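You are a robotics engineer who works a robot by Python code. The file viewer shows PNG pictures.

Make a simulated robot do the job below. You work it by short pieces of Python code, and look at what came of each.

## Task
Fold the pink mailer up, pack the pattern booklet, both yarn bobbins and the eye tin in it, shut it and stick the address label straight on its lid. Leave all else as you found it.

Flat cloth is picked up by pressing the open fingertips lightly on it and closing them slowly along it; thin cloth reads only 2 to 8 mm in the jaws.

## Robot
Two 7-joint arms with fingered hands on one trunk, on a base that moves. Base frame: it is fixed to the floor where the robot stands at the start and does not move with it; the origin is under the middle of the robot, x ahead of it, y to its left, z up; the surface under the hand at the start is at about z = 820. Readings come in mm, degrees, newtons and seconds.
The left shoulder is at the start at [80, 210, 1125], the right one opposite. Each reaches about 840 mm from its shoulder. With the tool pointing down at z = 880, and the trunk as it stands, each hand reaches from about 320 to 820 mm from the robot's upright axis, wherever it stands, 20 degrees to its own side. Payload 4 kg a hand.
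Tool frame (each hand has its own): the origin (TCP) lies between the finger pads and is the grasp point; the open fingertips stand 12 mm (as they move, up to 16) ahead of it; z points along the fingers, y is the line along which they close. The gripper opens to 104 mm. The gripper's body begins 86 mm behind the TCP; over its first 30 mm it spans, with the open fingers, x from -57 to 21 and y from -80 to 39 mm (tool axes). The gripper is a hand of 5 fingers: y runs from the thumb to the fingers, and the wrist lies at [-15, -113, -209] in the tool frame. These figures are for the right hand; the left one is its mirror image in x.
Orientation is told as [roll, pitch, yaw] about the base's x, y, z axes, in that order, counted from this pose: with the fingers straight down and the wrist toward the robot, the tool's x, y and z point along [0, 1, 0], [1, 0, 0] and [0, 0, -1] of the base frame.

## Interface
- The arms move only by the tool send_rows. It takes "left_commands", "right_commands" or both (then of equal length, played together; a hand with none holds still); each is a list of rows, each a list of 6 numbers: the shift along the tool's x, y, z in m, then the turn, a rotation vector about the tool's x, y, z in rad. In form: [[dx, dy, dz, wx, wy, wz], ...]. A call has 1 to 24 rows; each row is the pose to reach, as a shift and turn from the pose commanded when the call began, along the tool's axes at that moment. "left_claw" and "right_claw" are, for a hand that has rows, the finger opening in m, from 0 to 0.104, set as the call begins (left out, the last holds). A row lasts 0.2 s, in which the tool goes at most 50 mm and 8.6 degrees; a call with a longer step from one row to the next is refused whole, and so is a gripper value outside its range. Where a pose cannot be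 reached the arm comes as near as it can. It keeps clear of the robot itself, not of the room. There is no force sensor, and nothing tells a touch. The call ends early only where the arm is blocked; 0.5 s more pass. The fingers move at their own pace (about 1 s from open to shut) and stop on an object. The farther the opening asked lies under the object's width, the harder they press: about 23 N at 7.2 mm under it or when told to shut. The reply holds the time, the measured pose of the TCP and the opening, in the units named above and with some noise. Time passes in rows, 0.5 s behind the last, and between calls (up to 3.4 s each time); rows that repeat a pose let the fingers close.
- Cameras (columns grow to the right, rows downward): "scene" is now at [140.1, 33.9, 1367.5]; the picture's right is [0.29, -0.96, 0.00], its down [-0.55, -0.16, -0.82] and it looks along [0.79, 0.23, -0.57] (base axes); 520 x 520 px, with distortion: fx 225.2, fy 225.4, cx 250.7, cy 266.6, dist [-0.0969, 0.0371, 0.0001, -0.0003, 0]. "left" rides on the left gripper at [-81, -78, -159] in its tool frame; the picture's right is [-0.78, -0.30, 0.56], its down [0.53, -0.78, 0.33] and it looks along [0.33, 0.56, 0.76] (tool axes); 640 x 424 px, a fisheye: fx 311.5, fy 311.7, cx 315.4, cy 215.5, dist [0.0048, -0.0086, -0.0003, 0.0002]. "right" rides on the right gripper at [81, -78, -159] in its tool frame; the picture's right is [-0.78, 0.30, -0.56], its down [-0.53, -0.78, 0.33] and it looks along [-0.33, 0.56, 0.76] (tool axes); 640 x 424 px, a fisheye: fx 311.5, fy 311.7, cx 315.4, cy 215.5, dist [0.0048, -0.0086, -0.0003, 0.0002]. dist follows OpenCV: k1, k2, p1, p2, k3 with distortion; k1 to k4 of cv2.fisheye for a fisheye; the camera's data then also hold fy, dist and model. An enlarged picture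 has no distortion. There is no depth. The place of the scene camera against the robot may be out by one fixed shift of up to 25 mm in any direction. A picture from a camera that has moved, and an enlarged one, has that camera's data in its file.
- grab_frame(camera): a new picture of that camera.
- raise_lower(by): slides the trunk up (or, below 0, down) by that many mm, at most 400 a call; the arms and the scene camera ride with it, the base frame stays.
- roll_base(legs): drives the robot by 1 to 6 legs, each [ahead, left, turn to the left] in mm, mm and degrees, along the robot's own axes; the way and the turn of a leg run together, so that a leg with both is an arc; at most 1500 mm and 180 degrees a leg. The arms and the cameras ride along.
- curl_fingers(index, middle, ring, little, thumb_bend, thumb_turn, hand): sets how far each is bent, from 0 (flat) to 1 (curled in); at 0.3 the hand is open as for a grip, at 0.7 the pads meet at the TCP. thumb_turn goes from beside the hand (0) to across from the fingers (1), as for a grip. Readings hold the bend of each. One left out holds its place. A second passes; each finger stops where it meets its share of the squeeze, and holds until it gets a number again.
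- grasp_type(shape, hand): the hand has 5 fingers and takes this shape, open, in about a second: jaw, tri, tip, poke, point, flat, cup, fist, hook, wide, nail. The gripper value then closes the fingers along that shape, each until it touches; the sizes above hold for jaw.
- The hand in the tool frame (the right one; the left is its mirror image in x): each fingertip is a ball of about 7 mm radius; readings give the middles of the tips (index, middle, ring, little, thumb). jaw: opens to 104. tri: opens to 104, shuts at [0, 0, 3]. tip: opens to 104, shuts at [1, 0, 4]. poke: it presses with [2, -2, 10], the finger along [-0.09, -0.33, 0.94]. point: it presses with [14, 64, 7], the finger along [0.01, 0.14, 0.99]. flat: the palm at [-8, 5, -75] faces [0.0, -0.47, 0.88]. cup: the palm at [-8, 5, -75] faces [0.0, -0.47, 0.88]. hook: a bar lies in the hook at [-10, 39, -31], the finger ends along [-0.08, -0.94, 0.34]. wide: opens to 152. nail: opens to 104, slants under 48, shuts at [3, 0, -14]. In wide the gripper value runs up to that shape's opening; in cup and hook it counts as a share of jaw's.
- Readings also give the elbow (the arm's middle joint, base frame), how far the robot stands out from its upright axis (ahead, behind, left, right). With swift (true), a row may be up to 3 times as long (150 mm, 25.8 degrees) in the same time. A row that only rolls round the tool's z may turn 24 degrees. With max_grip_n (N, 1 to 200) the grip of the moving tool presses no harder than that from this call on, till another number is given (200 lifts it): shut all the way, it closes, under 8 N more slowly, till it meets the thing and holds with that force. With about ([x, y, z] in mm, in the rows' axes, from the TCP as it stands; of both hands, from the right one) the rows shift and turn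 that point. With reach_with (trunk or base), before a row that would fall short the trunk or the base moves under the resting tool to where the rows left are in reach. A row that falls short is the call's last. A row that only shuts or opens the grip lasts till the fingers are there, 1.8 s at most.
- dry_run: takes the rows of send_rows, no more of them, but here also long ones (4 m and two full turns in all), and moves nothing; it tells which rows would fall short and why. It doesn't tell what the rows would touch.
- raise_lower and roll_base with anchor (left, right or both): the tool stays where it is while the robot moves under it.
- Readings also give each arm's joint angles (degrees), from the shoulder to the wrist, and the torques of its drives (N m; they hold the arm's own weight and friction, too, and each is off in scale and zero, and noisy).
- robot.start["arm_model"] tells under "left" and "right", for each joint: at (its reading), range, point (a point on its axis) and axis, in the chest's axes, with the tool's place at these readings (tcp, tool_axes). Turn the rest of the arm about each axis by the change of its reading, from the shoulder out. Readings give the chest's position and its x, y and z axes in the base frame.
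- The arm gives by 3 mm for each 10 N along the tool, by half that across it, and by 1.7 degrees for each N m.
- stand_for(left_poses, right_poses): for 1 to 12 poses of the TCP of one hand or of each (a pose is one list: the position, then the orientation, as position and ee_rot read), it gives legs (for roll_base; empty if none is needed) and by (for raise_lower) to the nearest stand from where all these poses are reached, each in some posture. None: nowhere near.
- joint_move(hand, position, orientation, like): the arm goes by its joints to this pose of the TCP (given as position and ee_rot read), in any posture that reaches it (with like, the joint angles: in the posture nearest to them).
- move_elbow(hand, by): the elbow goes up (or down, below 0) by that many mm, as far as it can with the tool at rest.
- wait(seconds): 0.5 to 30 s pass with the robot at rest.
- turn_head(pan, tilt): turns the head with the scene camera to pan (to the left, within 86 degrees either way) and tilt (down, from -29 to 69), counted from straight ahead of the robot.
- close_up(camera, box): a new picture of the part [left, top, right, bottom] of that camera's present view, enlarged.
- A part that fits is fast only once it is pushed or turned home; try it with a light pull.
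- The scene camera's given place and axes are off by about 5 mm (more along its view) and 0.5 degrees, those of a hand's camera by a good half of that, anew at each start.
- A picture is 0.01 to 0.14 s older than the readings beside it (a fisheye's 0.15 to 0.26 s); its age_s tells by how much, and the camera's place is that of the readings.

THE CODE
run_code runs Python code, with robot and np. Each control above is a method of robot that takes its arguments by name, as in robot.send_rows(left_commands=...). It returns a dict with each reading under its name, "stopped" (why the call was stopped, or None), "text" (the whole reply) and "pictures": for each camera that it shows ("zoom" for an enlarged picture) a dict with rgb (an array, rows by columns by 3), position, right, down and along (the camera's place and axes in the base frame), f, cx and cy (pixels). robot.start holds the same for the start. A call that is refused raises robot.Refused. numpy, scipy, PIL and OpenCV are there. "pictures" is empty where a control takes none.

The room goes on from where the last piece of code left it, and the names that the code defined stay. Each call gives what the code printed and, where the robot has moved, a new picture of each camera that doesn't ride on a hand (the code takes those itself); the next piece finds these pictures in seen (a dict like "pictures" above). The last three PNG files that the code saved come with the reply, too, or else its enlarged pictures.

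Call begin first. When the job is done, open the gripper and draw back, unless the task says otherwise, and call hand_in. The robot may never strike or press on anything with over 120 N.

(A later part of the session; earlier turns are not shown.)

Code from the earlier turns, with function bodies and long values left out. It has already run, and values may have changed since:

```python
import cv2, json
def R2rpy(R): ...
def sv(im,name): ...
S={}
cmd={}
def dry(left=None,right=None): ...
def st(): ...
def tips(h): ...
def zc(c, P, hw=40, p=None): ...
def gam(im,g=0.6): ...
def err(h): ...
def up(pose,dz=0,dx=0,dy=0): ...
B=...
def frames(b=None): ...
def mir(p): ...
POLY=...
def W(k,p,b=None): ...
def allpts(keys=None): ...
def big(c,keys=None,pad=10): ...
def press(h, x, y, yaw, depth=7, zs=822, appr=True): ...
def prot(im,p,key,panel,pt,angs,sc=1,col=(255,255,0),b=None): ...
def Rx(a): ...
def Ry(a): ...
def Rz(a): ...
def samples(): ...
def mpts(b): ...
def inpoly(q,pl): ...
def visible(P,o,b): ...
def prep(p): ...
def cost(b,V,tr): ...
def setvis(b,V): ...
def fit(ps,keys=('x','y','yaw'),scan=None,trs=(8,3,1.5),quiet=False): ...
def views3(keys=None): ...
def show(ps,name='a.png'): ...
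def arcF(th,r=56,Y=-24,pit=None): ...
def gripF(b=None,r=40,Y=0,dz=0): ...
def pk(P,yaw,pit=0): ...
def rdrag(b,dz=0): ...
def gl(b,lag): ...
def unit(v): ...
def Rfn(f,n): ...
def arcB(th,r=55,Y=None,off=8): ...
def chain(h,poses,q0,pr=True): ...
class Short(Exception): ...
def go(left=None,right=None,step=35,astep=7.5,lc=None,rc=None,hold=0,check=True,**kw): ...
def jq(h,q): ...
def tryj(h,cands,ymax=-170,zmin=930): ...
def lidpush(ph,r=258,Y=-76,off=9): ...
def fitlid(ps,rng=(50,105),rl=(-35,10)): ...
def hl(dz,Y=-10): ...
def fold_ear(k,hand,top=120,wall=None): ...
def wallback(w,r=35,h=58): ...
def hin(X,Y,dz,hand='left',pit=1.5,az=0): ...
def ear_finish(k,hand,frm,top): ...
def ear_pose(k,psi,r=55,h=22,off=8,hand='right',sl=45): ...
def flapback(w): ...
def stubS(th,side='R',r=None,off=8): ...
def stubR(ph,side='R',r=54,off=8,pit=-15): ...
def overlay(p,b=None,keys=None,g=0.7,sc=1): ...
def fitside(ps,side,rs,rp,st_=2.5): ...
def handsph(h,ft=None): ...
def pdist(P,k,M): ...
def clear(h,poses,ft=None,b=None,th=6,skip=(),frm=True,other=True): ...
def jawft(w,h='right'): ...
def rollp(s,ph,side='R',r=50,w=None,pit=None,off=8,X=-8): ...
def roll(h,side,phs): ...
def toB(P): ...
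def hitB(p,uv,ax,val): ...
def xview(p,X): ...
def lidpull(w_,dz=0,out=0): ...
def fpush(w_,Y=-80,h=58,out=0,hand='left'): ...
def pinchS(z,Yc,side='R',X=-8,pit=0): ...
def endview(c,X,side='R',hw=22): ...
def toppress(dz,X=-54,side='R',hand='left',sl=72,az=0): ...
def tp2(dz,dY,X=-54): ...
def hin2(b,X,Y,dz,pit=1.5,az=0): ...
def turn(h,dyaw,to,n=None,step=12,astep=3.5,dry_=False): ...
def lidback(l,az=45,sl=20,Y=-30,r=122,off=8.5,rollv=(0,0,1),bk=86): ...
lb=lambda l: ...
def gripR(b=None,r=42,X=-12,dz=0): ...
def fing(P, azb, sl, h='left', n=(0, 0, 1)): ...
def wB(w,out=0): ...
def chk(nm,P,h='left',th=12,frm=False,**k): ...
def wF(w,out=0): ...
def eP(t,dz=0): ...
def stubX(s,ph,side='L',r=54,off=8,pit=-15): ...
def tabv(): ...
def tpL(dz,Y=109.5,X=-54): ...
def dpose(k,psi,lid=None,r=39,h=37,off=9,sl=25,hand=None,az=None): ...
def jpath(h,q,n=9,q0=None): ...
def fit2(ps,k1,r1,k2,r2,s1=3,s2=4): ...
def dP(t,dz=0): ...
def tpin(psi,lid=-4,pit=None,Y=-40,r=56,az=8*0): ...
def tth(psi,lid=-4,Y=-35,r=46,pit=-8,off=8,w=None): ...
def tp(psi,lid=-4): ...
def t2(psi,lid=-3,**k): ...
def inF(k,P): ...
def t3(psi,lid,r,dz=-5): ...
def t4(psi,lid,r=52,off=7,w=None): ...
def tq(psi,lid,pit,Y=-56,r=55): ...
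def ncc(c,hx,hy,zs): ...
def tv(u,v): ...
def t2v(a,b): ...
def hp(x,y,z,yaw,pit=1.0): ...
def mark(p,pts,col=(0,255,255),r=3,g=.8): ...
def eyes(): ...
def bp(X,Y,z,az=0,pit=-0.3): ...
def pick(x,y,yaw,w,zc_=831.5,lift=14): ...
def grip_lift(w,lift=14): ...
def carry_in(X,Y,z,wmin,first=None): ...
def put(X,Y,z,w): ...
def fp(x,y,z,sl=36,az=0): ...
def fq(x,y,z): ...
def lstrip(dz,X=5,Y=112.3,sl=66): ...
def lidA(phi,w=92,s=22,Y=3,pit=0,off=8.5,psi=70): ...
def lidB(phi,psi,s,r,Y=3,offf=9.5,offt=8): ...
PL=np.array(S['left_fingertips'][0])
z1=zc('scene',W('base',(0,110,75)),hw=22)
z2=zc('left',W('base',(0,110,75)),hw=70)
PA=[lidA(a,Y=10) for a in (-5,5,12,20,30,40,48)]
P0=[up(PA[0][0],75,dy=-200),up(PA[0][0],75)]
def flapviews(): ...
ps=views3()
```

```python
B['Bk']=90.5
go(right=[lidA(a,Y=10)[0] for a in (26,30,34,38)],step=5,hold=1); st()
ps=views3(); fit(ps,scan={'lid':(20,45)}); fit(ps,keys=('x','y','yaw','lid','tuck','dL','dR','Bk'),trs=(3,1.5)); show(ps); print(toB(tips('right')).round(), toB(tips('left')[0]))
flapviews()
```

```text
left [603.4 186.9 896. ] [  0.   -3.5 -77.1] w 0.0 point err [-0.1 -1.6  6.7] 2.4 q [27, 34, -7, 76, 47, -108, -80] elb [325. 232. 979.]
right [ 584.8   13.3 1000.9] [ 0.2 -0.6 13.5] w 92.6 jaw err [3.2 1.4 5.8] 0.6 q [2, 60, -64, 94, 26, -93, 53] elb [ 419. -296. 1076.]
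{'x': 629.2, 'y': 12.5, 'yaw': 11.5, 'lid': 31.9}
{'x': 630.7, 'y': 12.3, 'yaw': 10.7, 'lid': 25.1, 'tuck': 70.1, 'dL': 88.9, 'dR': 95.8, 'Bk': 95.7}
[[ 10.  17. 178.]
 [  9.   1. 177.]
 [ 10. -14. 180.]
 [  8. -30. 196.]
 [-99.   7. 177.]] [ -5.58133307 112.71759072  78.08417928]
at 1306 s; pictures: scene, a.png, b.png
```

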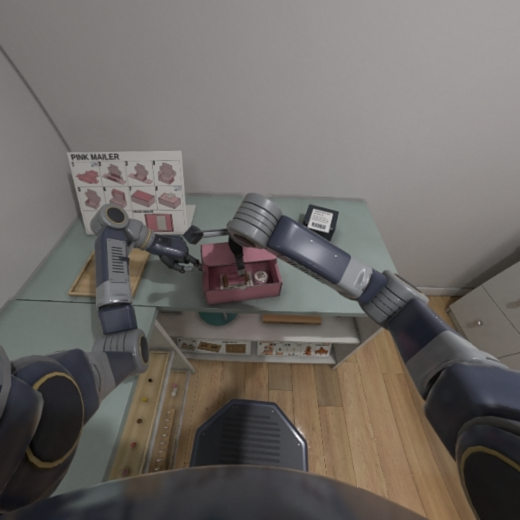

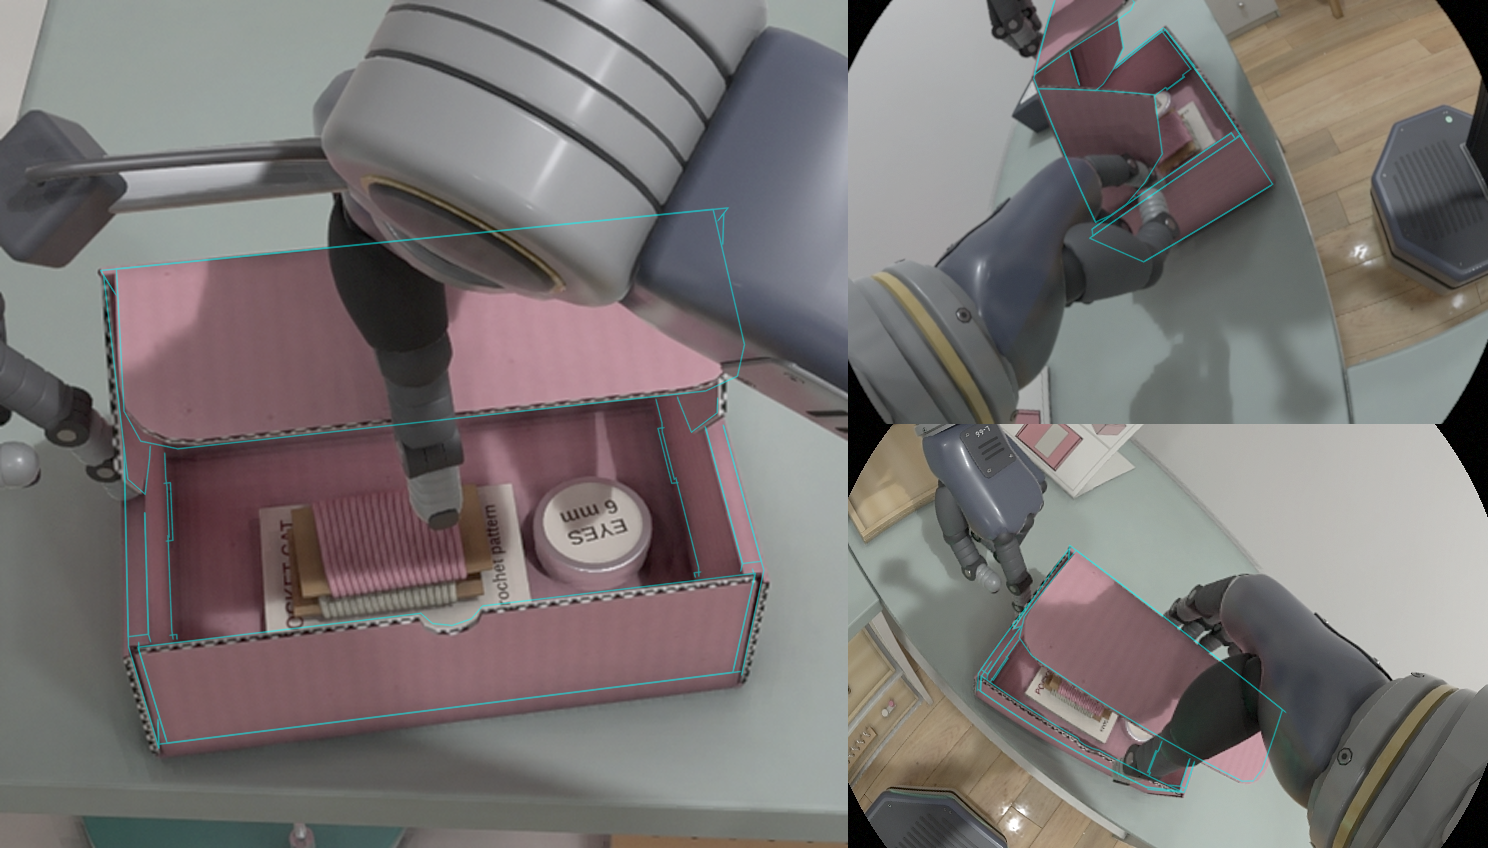

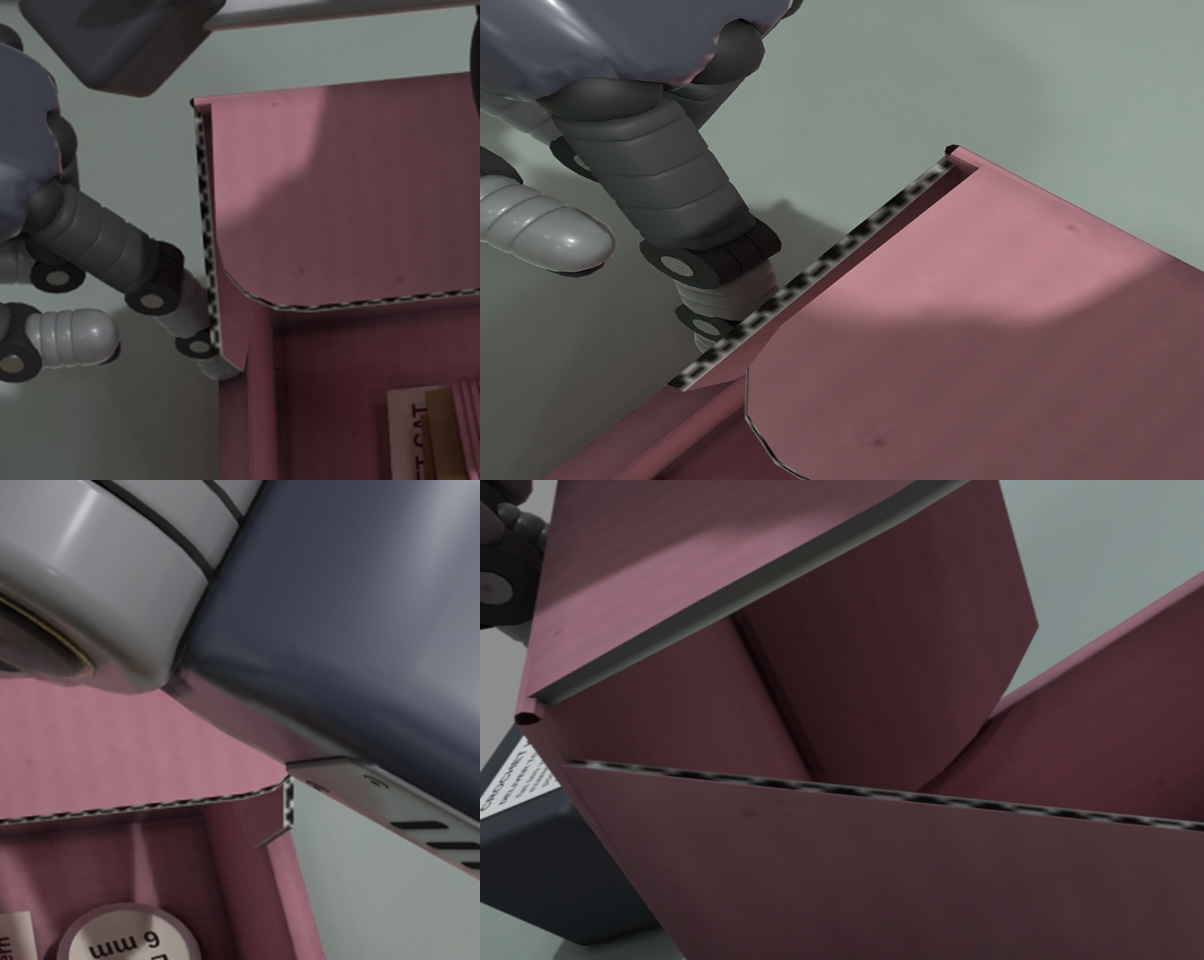

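```python
B['Bk']=90.5; B['lid']=28
fit(ps,keys=('x','y','z','yaw','pitch','roll','lid','tuck'),trs=(6,3,1.5)); fit(ps,keys=('x','y','z','yaw','pitch','roll','lid','tuck','dL','dR','Bk','F'),trs=(3,1.5))
Pf=W('dL',(48,-35)); print(toB(W('dL',POLY['dL'])).round(1))
z1=zc('left',Pf,hw=55); z2=zc('scene',Pf,hw=14); z3=zc('right',Pf,hw=40)
sv(np.vstack([np.hstack([cv2.resize(gam(z1['rgb']),(900,596)),cv2.resize(gam(z2['rgb']),(596,596))]),np.hstack([cv2.resize(gam(z3['rgb']),(900,596)),cv2.resize(overlay(z2),(596,596))])]),'b.png')
```

```text
{'x': 627.0, 'y': 12.2, 'z': 823.1, 'yaw': 10.8, 'pitch': -0.8, 'roll': 0.3, 'lid': 31.2, 'tuck': 67.0}
{'x': 627.2, 'y': 12.1, 'z': 821.8, 'yaw': 10.9, 'pitch': -1.3, 'roll': 0.4, 'lid': 30.2, 'tuck': 68.0, 'dL': 88.2, 'dR': 96.1, 'Bk': 90.6, 'F': 92.2}
[[ 70.1 102.5  74.4]
 [ 56.  102.9  70.6]
 [ 37.1 103.4  71. ]
 [ 11.4 104.   79. ]
 [-15.1 104.5  92.3]
 [-40.2 104.5 134.4]
 [  3.  102.5 186.9]]
at 1306 s; pictures: b.png
```

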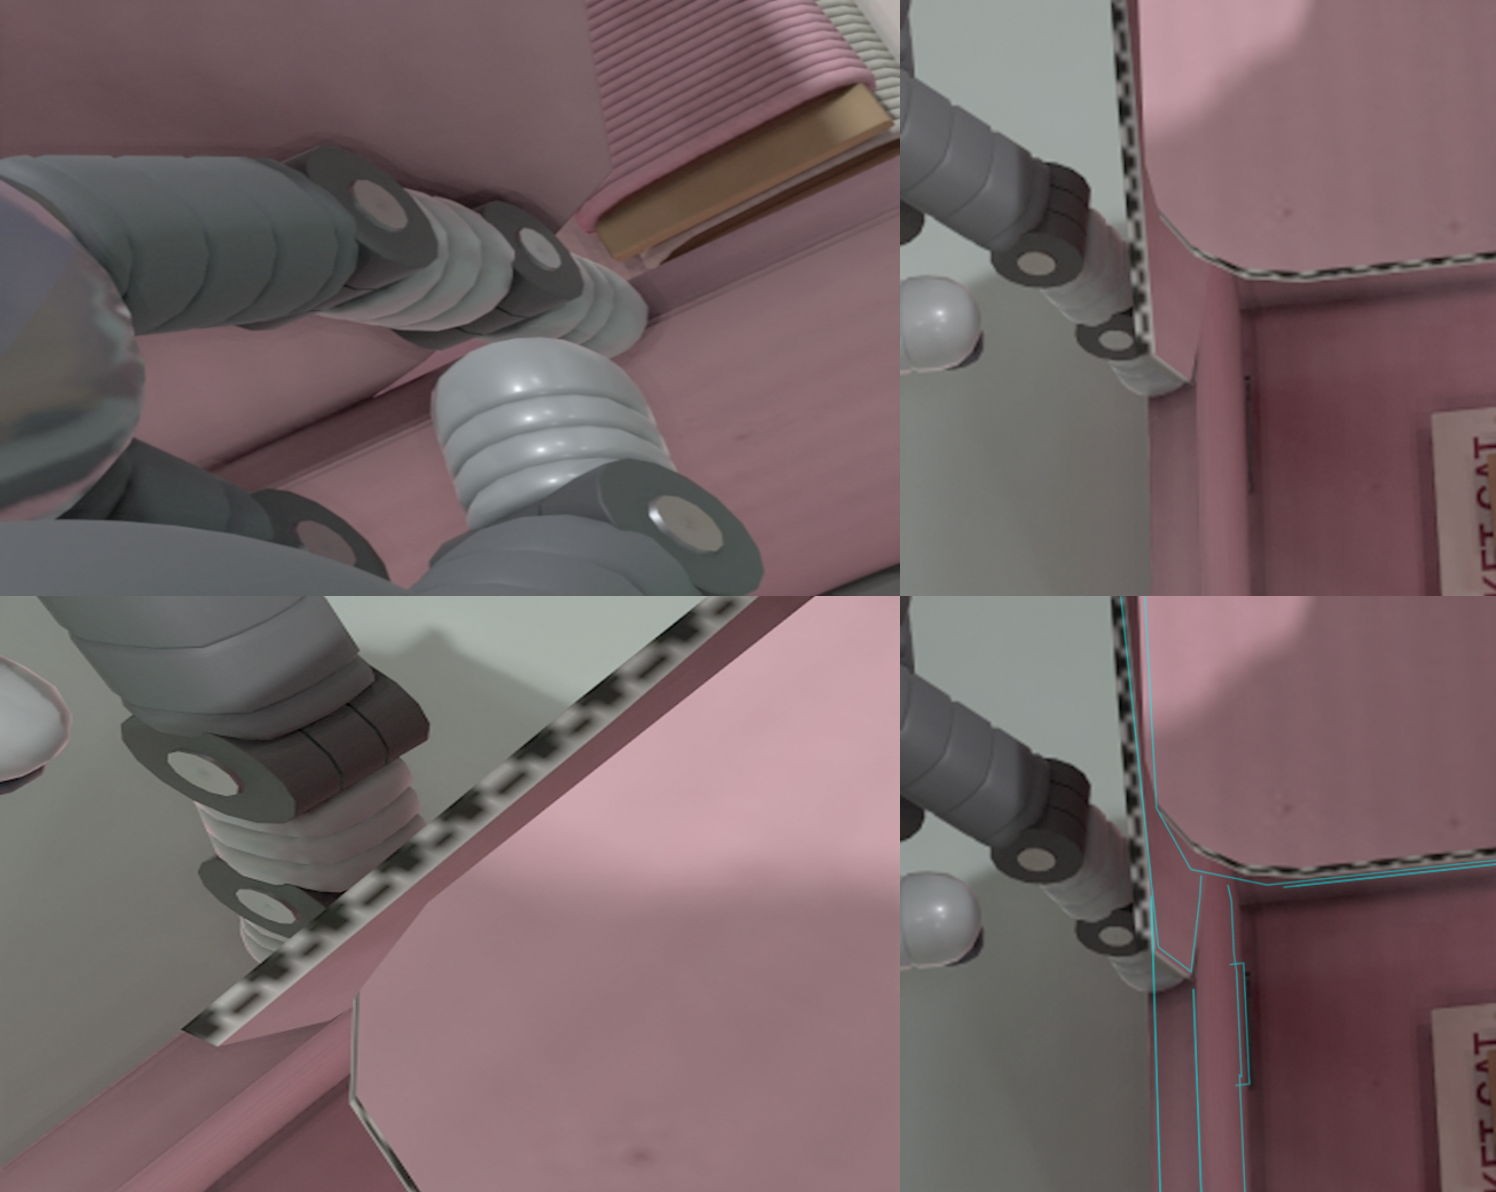

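```python
Bsave=dict(B)
B.update(z=821,pitch=0,roll=0,Bk=90.5,F=89,x=629.5,yaw=12)
go(right=[lidA(a,Y=10)[0] for a in (30,22,14,6,-2,-7)],step=7,hold=1); st()
ps=views3(); fit(ps,scan={'lid':(-10,15)}); fit(ps,keys=('x','y','yaw','lid','tuck','dL','dR','Bk','F'),trs=(3,1.5)); show(ps); print(toB(tips('right')).round(), toB(tips('left')[0]))
```

```text
left [603.  187.1 896.4] [  0.2  -3.7 -77. ] w 0.0 point err [-0.4 -1.4  7.1] 2.6 q [27, 34, -7, 76, 47, -108, -80] elb [326. 232. 975.]
right [ 665.8   29.5 1014.9] [ 0.   0.3 12.2] w 90.5 jaw err [ 0.6 -0.4  1.4] 0.4 q [-4, 68, -59, 72, 31, -85, 46] elb [ 441. -263. 1115.]
{'x': 629.9, 'y': 11.8, 'yaw': 10.5, 'lid': 4.2}
{'x': 626.4, 'y': 11.3, 'yaw': 10.6, 'lid': 3.0, 'tuck': 81.9, 'dL': 88.7, 'dR': 95.7, 'Bk': 88.7, 'F': 91.9}
[[ 95.  18. 190.]
 [ 95.   1. 190.]
 [ 96. -14. 193.]
 [ 94. -30. 209.]
 [-13.   9. 191.]] [ -1.66063744 113.08859114  78.65820493]
at 1310 s; pictures: scene, a.png
```

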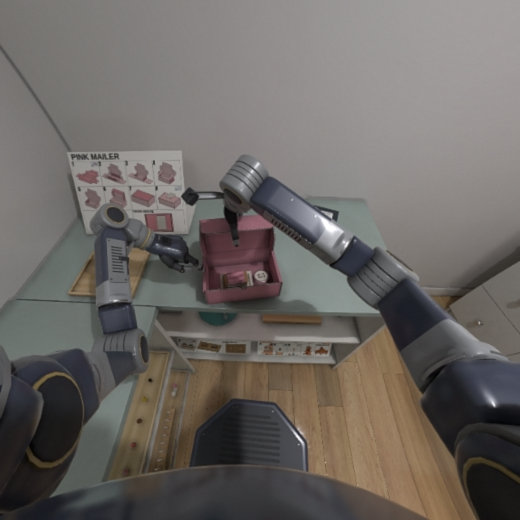

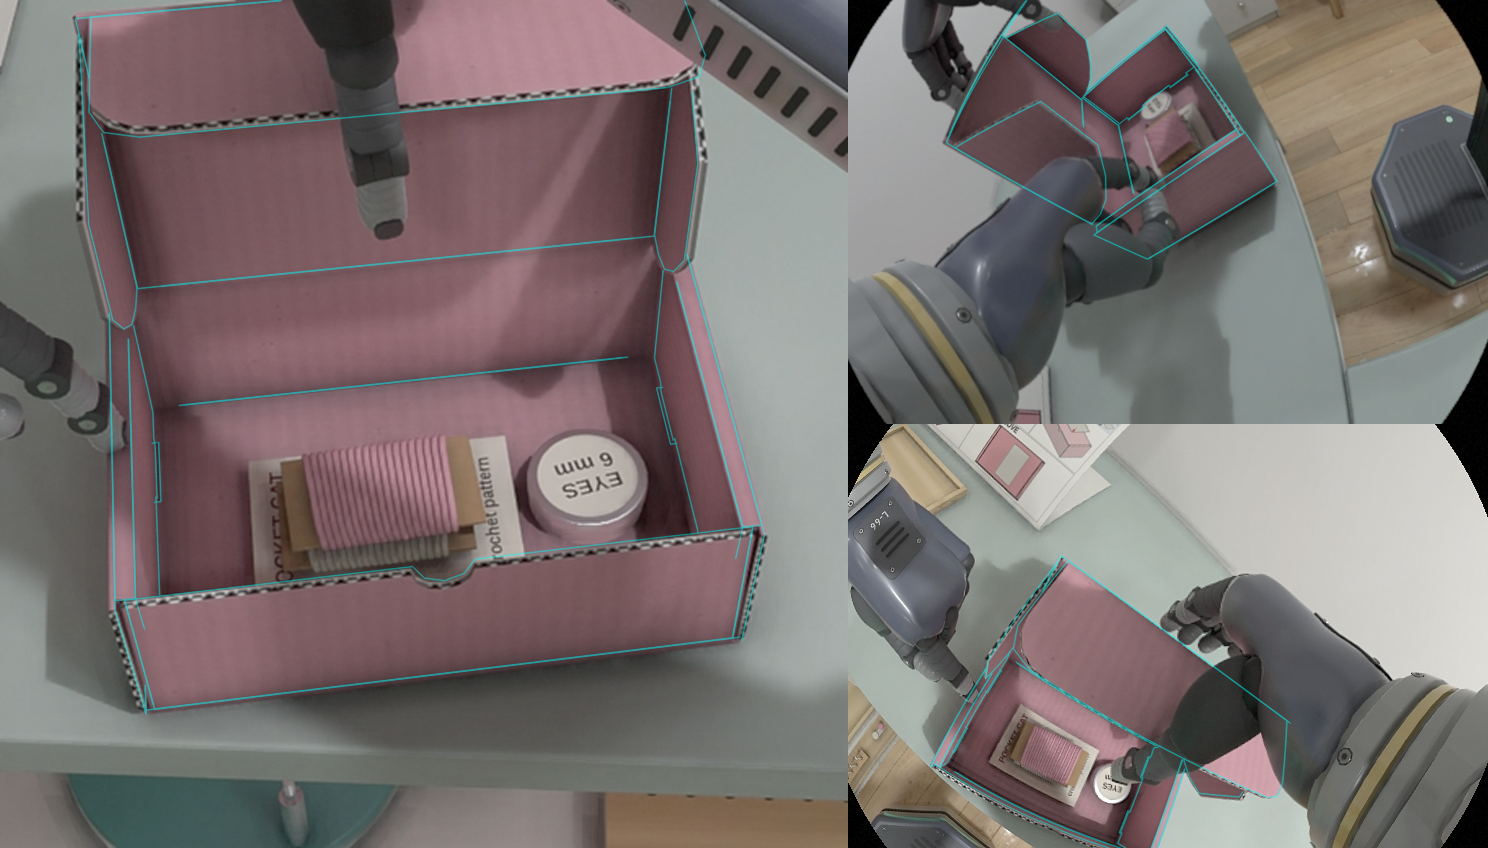

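```python
p=lidA(-3,Y=10)[0]
go(right=[p,up(p,80)],step=15)
go(left=[lstrip(5,X=0,Y=114,sl=62),lstrip(30,X=0,Y=135,sl=55)],step=10)
ps=views3(); B['tuck']=70; fit(ps,scan={'tuck':(60,85)}); fit(ps,keys=('x','y','yaw','lid','tuck','dL','dR'),trs=(3,1.5)); show(ps)
```

```text
{'x': 625.7, 'y': 11.6, 'yaw': 10.0, 'tuck': 85.1}
{'x': 626.2, 'y': 11.6, 'yaw': 10.3, 'lid': 8.5, 'tuck': 76.1, 'dL': 88.9, 'dR': 95.6}
at 1314 s; pictures: scene, a.png
```

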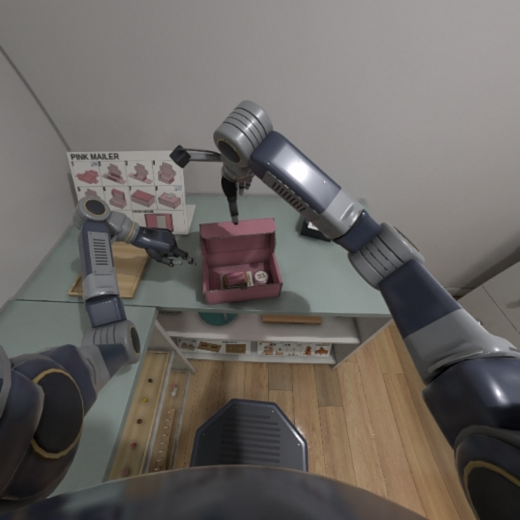

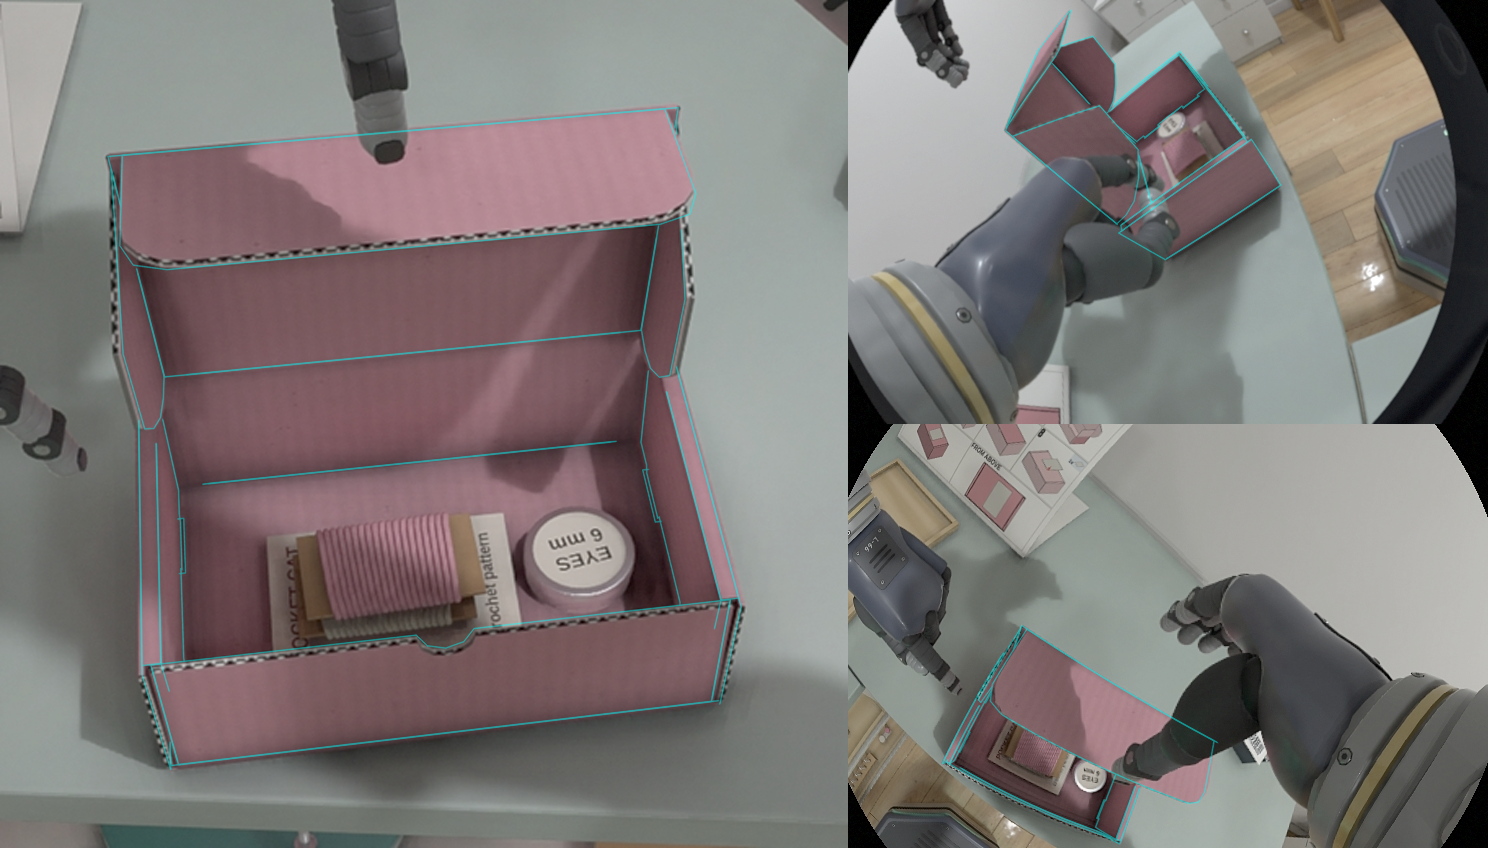

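```python
G=gripF(r=52,Y=-50)
PG=[up(cmd['right'],0,dx=-90,dy=-50),up(G,110,dx=-10),up(G,50),G]
print(clear('right',PG,ft=jawft(30),th=20)); print(dry(right=PG)[:100])
PD=[dpose('dL',a,lid=l) for a,l in ((70,8),(88,8),(100,7),(115,4),(128,0),(137,-2),(145,-3))]
for p in PD: print(np.round(p[0][0]),np.round(R2rpy(p[0][1])),clear('left',[p[0]],b=p[1],frm=False,th=15,other=False))
print(dry(left=[p[0] for p in PD])[:100])
P1,r1,n1=handsph('left'); P2,r2,n2=handsph('right',jawft(3)); X2=P2@G[1].T+G[0]
for p in PD:
    X1=P1@p[0][1].T+p[0][0]; d=np.linalg.norm(X1[:,None]-X2[None],axis=2)-r1[:,None]-r2[None]; i,j=np.unravel_index(d.argmin(),d.shape); print(round(d.min()),n1[i],n2[j])
```

```text
{'tuck': (6, 'f1', 1), 'dR': (15, 'f3', 2), 'F': (14, 'tip1', 3), 'aR': (6, 'tip3', 3), 'bR': (6, 'tip3', 3), 'eFR': (10, 'f3', 3), 'sR': (13, 'tip3', 3)}
every row is in reach
right fingertips at the last pose, as now bent (base frame): [[617.0, 52.0, 86
[658. 188. 888.] [  0. -38. -96.] {'dL': (2, 'tip0', 0)}
[652. 177. 888.] [  0. -38. -92.] {'dL': (2, 'tip0', 0)}
[651. 169. 888.] [  0. -38. -90.] {'dL': (1, 'tip0', 0)}
[652. 160. 891.] [  0. -38. -87.] {'dL': (1, 'tip0', 0)}
[657. 153. 893.] [  0. -38. -84.] {'dL': (1, 'tip0', 0)}
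[660. 149. 894.] [  0. -38. -82.] {'dL': (1, 'tip0', 0)}
[665. 145. 895.] [  0. -38. -82.] {'lid': (13, 'f1', 0), 'dL': (0, 'tip0', 0)}
left hand would fall short: row 1 (row 1: joint 4 at its end (1 is at the shoulder); short by 8.0 mm
164 tip0 palm
151 tip0 f0
143 tip0 f0
135 tip0 f0
130 tip0 palm
128 tip0 palm
127 tip0 f0
at 1314 s; pictures: scene
```

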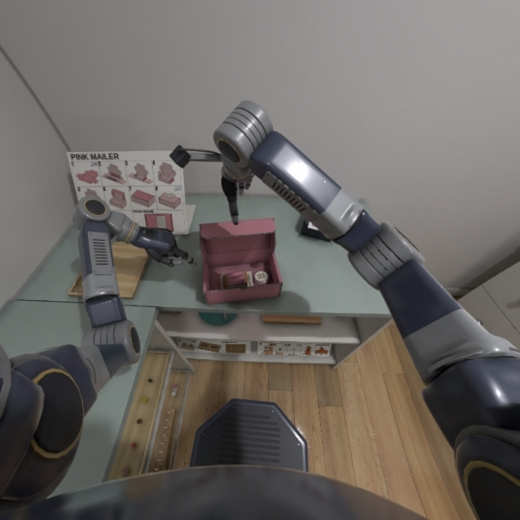

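```python
G=gripF(r=52,Y=-35)
PG=[up(cmd['right'],0,dx=-125,dy=-55),up(G,110,dx=-15),up(G,50),G]
print(clear('right',PG,ft=jawft(30),th=20)); print(dry(right=PG)[:100])
for az,sl in ((-88,30),(-85,35),(-80,35)):
    PD=[dpose('dL',a,lid=l,az=az,sl=sl) for a,l in ((65,8),(88,8),(100,7),(115,4),(128,0),(137,-2),(145,-3))]
    print(az,sl,[clear('left',[p[0]],b=p[1],frm=False,th=12,other=False) for p in PD])
    print(dry(left=[p[0] for p in PD])[:200])
```

```text
{'tuck': (17, 'f1', 1), 'F': (14, 'tip1', 3)}
every row is in reach
right fingertips at the last pose, as now bent (base frame): [[612.0, 66.0, 86
-88 30 [{'dL': (2, 'tip0', 0)}, {'dL': (2, 'tip0', 0)}, {'dL': (2, 'tip0', 0)}, {'dL': (1, 'tip0', 0)}, {'dL': (1, 'tip0', 0)}, {'dL': (1, 'tip0', 0)}, {'dL': (1, 'tip0', 0)}]
every row is in reach
left fingertips at the last pose, as now bent (base frame): [[639.0, 184.0, 934.0], [631.0, 276.0, 944.0], [643.0, 287.0, 947.0], [654.0, 292.0, 951.0], [621.0, 221.0, 938.0]]
-85 35 [{'dL': (2, 'tip0', 0)}, {'dL': (2, 'tip0', 0)}, {'dL': (2, 'tip0', 0)}, {'dL': (2, 'tip0', 0)}, {'dL': (1, 'tip0', 0)}, {'dL': (1, 'tip0', 0)}, {'dL': (1, 'tip0', 0)}]
every row is in reach
left fingertips at the last pose, as now bent (base frame): [[638.0, 184.0, 934.0], [626.0, 274.0, 951.0], [638.0, 285.0, 955.0], [648.0, 291.0, 959.0], [619.0, 219.0, 942.0]]
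-80 35 [{'dL': (2, 'tip0', 0)}, {'dL': (2, 'tip0', 0)}, {'dL': (2, 'tip0', 0)}, {'dL': (2, 'tip0', 0)}, {'dL': (1, 'tip0', 0)}, {'dL': (1, 'tip0', 0)}, {'dL': (1, 'tip0', 0)}]
every row is in reach
left fingertips at the last pose, as now bent (base frame): [[638.0, 184.0, 934.0], [618.0, 273.0, 951.0], [629.0, 285.0, 955.0], [639.0, 291.0, 959.0], [616.0, 217.0, 942.0]]
at 1314 s; pictures: scene
```

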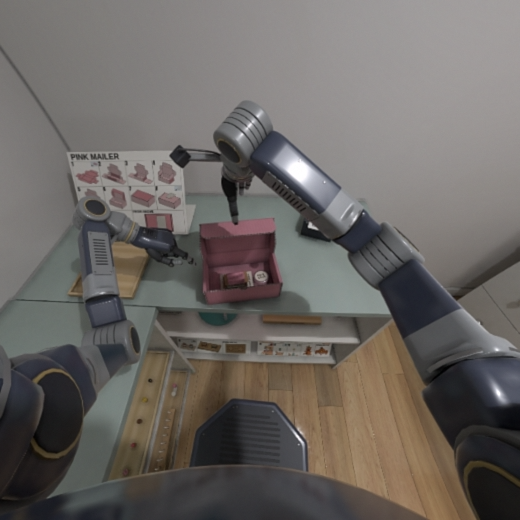

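```python
go(right=PG[:1]); go(right=PG[1:3],rc=30); go(right=PG[3:],step=15,hold=1)
go(rc=0,hold=5,max_grip_n=200); st()
turn('right',0,(B['x']+12,B['y']+2))
ps=views3(); fit(ps); fit(ps,keys=('x','y','yaw','lid','tuck','dL','dR'),trs=(3,1.5)); show(ps); st()
```

```text
left [604.7 206.2 925.9] [  0.3  -8.2 -79.8] w 96.3 point err [ 0.5 -1.8  0.3] 0.5 q [31, 38, -7, 73, 54, -112, -82] elb [338. 252. 986.]
right [564.3 -36.5 874.4] [ 0.   2.  10.1] w 0.0 jaw err [ 0.3 -1.2  1.4] 0.2 q [18, 50, -85, 95, 20, -79, 61] elb [ 375. -352. 1040.]
{'x': 643.6, 'y': 7.7, 'yaw': 2.2}
{'x': 643.6, 'y': 7.7, 'yaw': 2.2, 'lid': 8.5, 'tuck': 76.8, 'dL': 87.5, 'dR': 95.3}
left [604.4 206.5 925.8] [  0.3  -8.2 -79.7] w 96.3 point err [ 0.3 -1.5  0.2] 0.4 q [31, 38, -7, 73, 54, -112, -82] elb [338. 252. 986.]
right [577.  -33.1 875.4] [ 0.1  2.  10.3] w 0.0 jaw err [1.  0.1 2.4] 0.1 q [17, 51, -84, 92, 21, -78, 60] elb [ 377. -351. 1042.]
at 1323 s; pictures: scene, a.png
```

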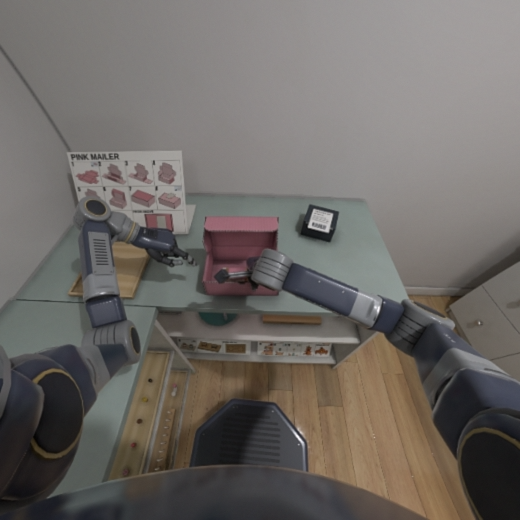

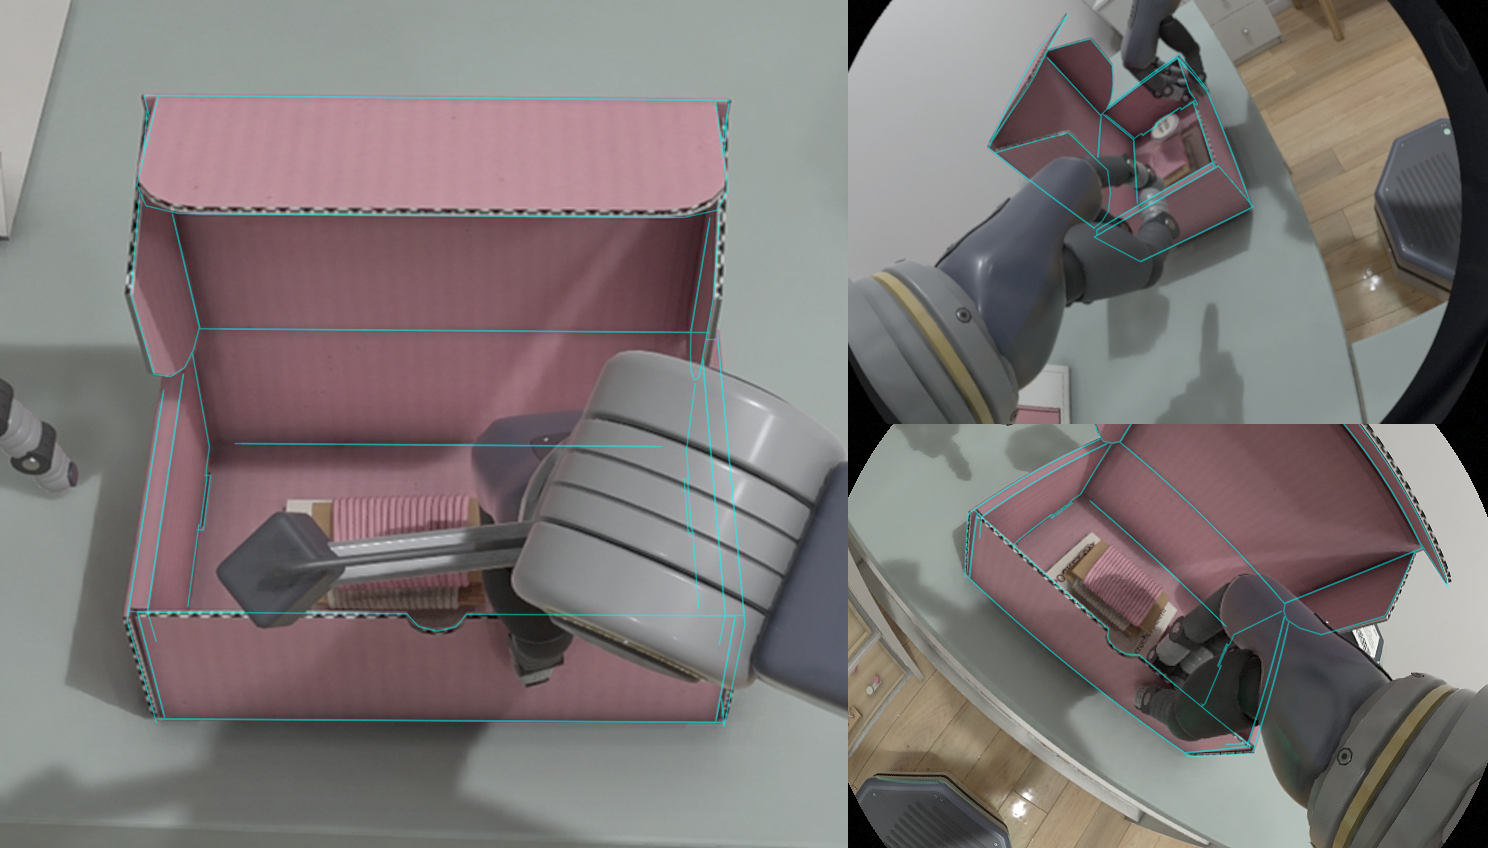

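```python
turn('right',8,(641,13))
ps=views3(); fit(ps); fit(ps,keys=('x','y','yaw','lid','tuck','dL','dR'),trs=(3,1.5))
PD=[dpose('dL',a,lid=l,az=-86,sl=32) for a,l in ((62,8),(88,8),(100,7),(115,5),(128,3),(137,1))]
print(clear('left',[PD[0][0]],th=25)); print(dry(left=[p[0] for p in PD])[:100])
go(left=[PD[0][0]],step=20)
go(left=[p[0] for p in PD[1:]],step=5,hold=1); st()
ps=views3(); fit2(ps,'lid',(-12,12),'dL',(110,145)); show(ps)
```

```text
{'x': 648.4, 'y': 4.4, 'yaw': 3.0}
{'x': 648.6, 'y': 4.5, 'yaw': 3.1, 'lid': 8.5, 'tuck': 75.9, 'dL': 88.5, 'dR': 92.7}
{'dL': (18, 'tip0', 0)}
every row is in reach
left fingertips at the last pose, as now bent (base frame): [[666.0, 180.0, 93
left [690.  140.8 899.9] [  0.3 -31.1 -83.6] w 96.3 point err [-1.7 -1.2  1. ] 0.6 q [23, 51, 0, 33, 66, -100, -101] elb [ 399.  242. 1030.]
right [579.9 -37.  875.6] [ 0.1  1.9 17.9] w 0.0 jaw err [ 0.2 -0.   2.6] 0.4 q [20, 52, -86, 93, 25, -72, 52] elb [ 376. -364. 1051.]
{'x': 651.9, 'y': -1.4, 'yaw': -1.0, 'lid': 8.4, 'dL': 138.3}
at 1330 s; pictures: scene, a.png
```

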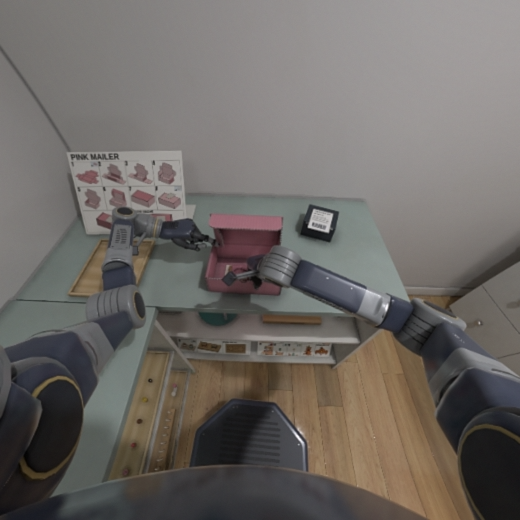

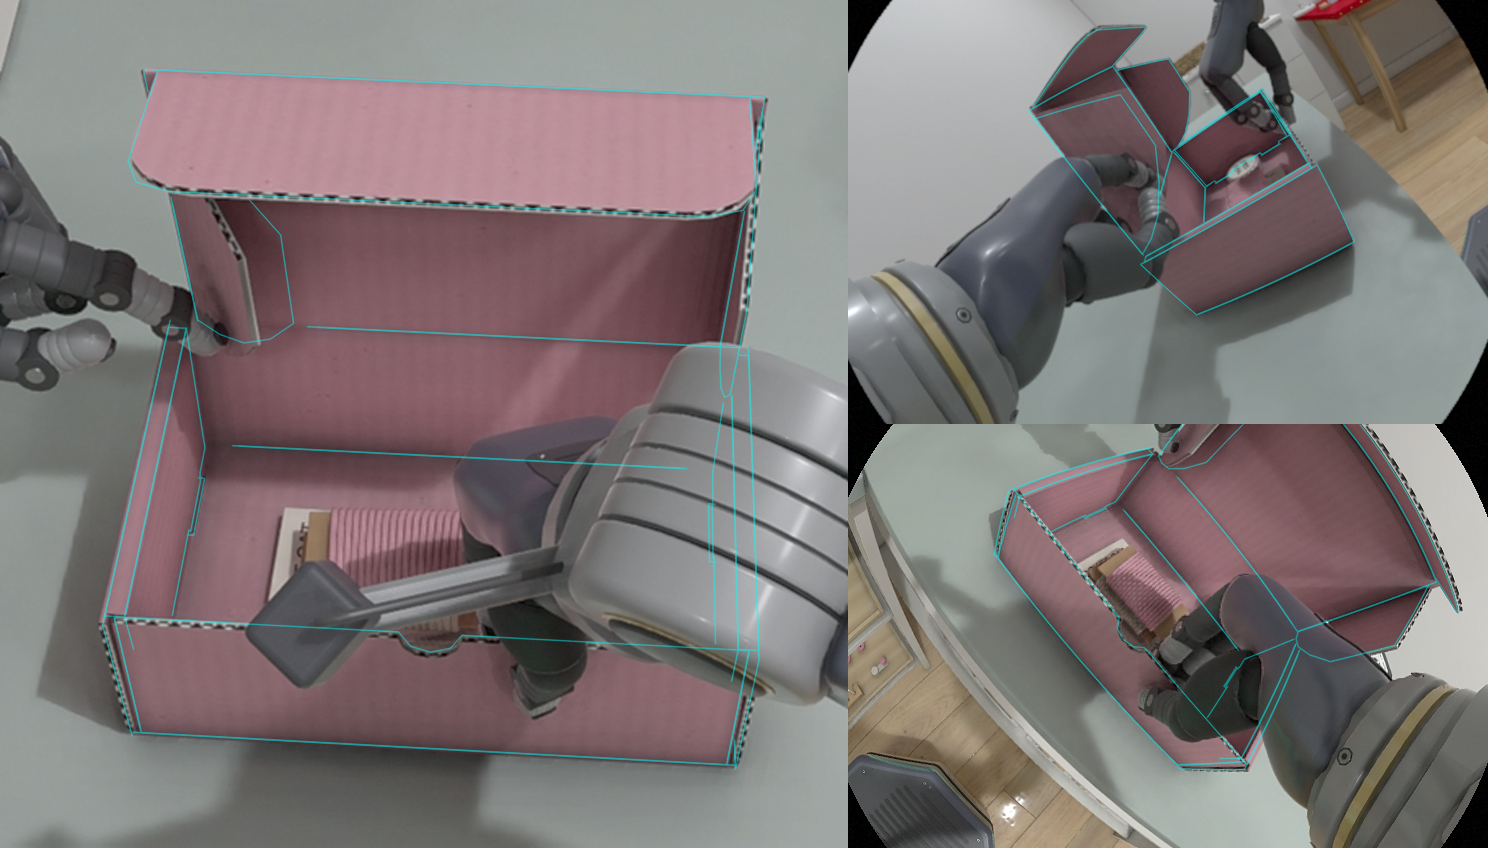

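```python
def fitflap(ps,k,rng):
    V=[prep(p) for p in ps]; out=[]
    for a in np.arange(rng[0],rng[1]+.1,2.):
        bb={**B,k:a}; setvis(bb,V); out.append((round(cost(bb,V,2),1),a))
    return out
print(fitflap(ps,'dL',(105,141)))
tip=tips('left')[0]
for a in (112,116,120,124,128): print(a,(np.linalg.inv(frames({**B,'dL':a})['dL'])@np.r_[tip,1])[:3].round(1))
PD=[dpose('dL',a,lid=l,az=-82,sl=32) for a,l in ((128,6),(135,4),(142,3))]
print([clear('left',[p[0]],b=p[1],frm=False,th=12) for p in PD]); print(dry(left=[p[0] for p in PD])[:200])
```

```text
[(np.float64(-467.5), np.float64(105.0)), (np.float64(-469.9), np.float64(107.0)), (np.float64(-468.0), np.float64(109.0)), (np.float64(-468.8), np.float64(111.0)), (np.float64(-472.0), np.float64(113.0)), (np.float64(-476.9), np.float64(115.0)), (np.float64(-476.0), np.float64(117.0)), (np.float64(-474.8), np.float64(119.0)), (np.float64(-478.2), np.float64(121.0)), (np.float64(-479.2), np.float64(123.0)), (np.float64(-480.0), np.float64(125.0)), (np.float64(-477.0), np.float64(127.0)), (np.float64(-470.9), np.float64(129.0)), (np.float64(-469.7), np.float64(131.0)), (np.float64(-467.2), np.float64(133.0)), (np.float64(-468.8), np.float64(135.0)), (np.float64(-469.3), np.float64(137.0)), (np.float64(-469.6), np.float64(139.0)), (np.float64(-467.7), np.float64(141.0))]
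112 [ 41.  -42.3  -1.4]
116 [ 40.8 -42.3  -4.3]
120 [ 40.4 -42.3  -7.1]
124 [ 39.8 -42.3  -9.9]
128 [ 39.  -42.3 -12.7]
[{'dL': (1, 'tip0', 0)}, {'dL': (1, 'tip0', 0)}, {'dL': (1, 'tip0', 0)}]
every row is in reach
left fingertips at the last pose, as now bent (base frame): [[677.0, 170.0, 931.0], [677.0, 262.0, 944.0], [690.0, 271.0, 947.0], [702.0, 275.0, 951.0], [663.0, 208.0, 937.0]]
at 1330 s; pictures: scene
```

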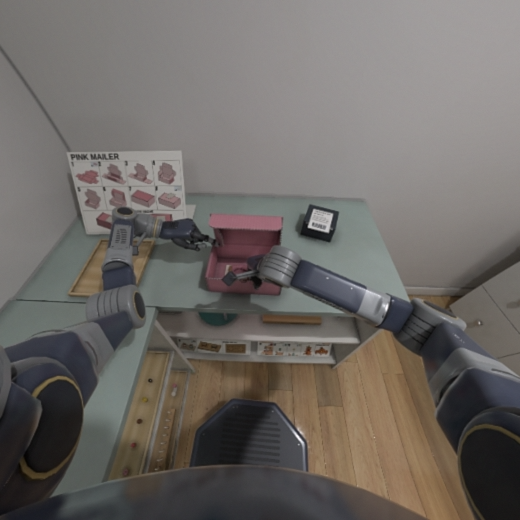

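```python
def flapang(k,h='left'):
    tip=tips(h)[0]; A=np.arange(80,160,.5); z=[(np.linalg.inv(frames({**B,k:a})[k])@np.r_[tip,1])[2] for a in A]
    return A[np.argmin(np.abs(np.array(z)+9.3))]
B['dL']=123
PD=[dpose('dL',a,lid=l,az=-82,sl=32) for a,l in ((128,7),(134,6),(139,5))]
go(left=[p[0] for p in PD],step=4,hold=1); st()
ps=views3(); fit(ps,keys=('x','y','yaw','lid','tuck')); B['dL']=flapang('dL'); print(B['dL']); show(ps)
```

```text
left [698.8 129.  897. ] [  0.3 -31.2 -83.6] w 0.1 point err [-0.3 -3.2  0.4] 0.5 q [21, 53, 0, 29, 66, -98, -102] elb [ 404.  237. 1039.]
right [580.1 -37.4 875.8] [ 0.1  1.9 17.8] w 0.0 jaw err [ 0.4 -0.5  2.8] 0.5 q [20, 52, -86, 93, 25, -72, 52] elb [ 376. -364. 1051.]
{'x': 654.4, 'y': -4.9, 'yaw': -3.7, 'lid': 8.1, 'tuck': 75.8}
132.0
at 1331 s; pictures: scene, a.png
```

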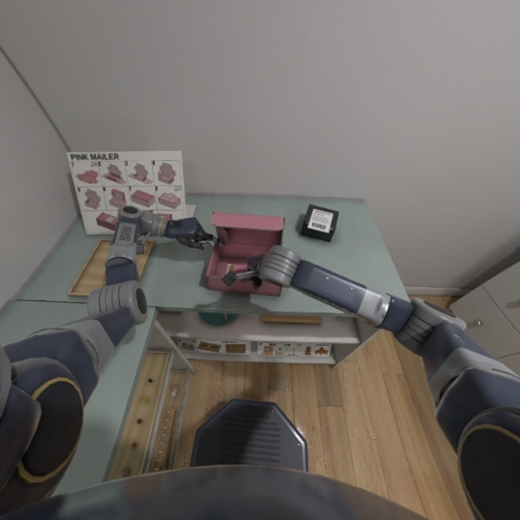

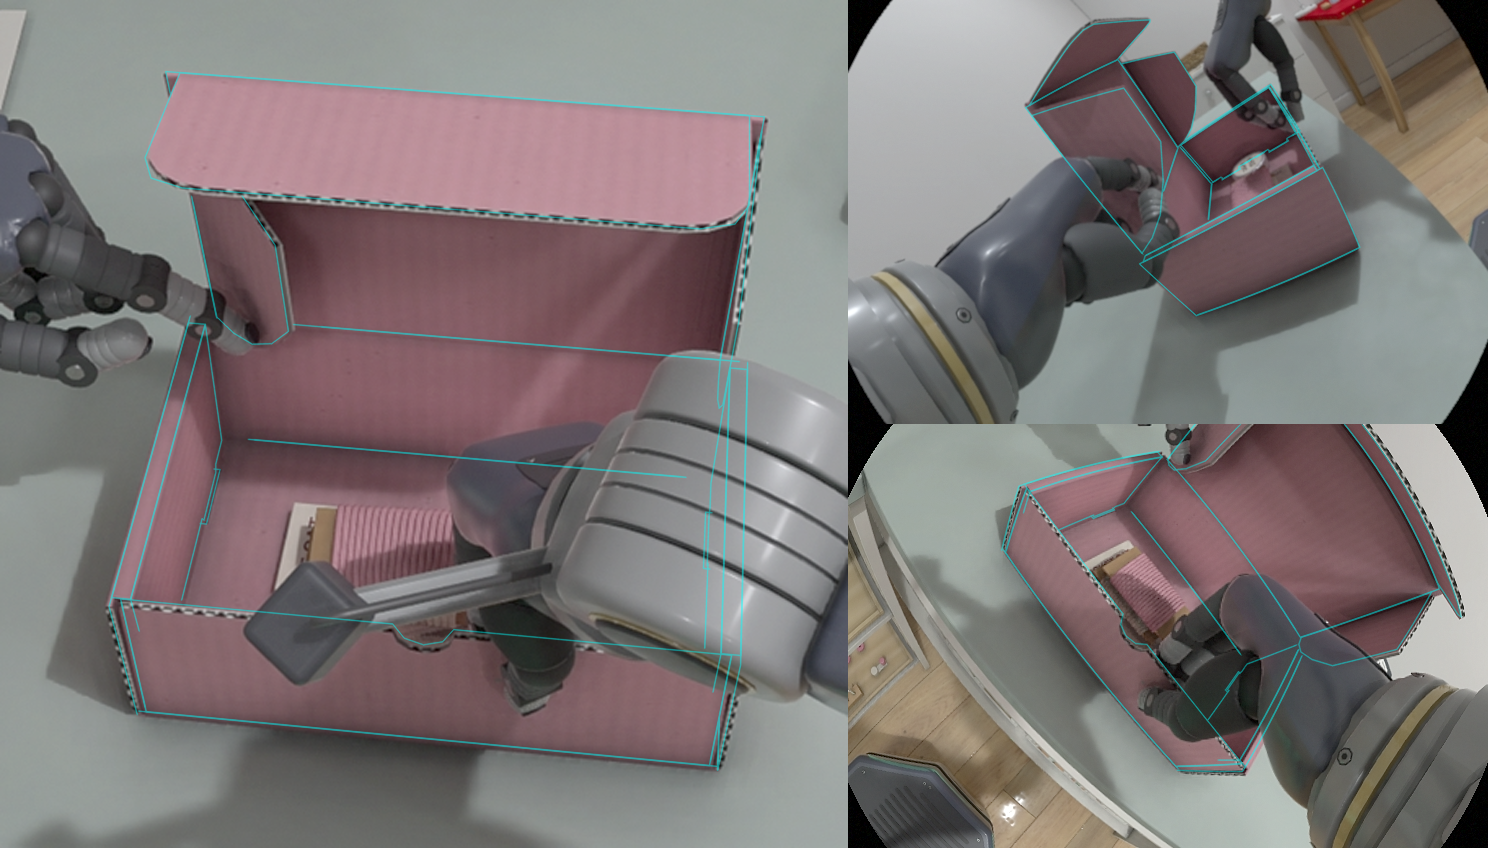

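```python
go(left=[dpose('dL',137,lid=7,az=-82,sl=32)[0]],step=3,hold=1)
ps=views3(); fit(ps,keys=('x','y','yaw','lid','tuck','F')); B['dL']=flapang('dL'); print(B['dL'])
PD=[dpose('dL',a,lid=8,az=-82,sl=32,off=o) for a,o in ((120,9),(100,12),(85,22),(80,40))]
go(left=[p[0] for p in PD],step=10,hold=1)
ps=views3(); B['dL']=94; fit(ps); fit(ps,scan={'dL':(84,104)}); fit(ps,keys=('x','y','yaw','lid','tuck','dL','dR','F'),trs=(3,1.5)); show(ps)
```

```text
{'x': 654.0, 'y': -6.1, 'yaw': -4.7, 'lid': 7.6, 'tuck': 75.8, 'F': 92.5}
136.0
Traceback (most recent call last):
  File "code225", line 4, in <module>
    go(left=[p[0] for p in PD],step=10,hold=1)
    ~~^^^^^^^^^^^^^^^^^^^^^^^^^^^^^^^^^^^^^^^^
  File "code51", line 17, in go
    if 'fall short' in t: raise Short(t[:500])
                          ^^^^^^^^^^^^^^^^^^^^
Short: left hand would fall short: row 6, 7, 8, 9, 10 (row 6: joint 4 at its end (1 is at the shoulder); short by 8.0 mm and 0.0 degrees; the last pose is in reach with the trunk moved by -100.0 mm; with reach_with the robot looks for a place from which the rows are in reach)
left fingertips at the last pose, as now bent (base frame): [[678.0, 235.0, 928.0], [684.0, 326.0, 941.0], [698.0, 335.0, 944.0], [709.0, 338.0, 948.0], [666.0, 273.0, 934.0]]
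at 1333 s; pictures: scene, 2251_zoom.png
```

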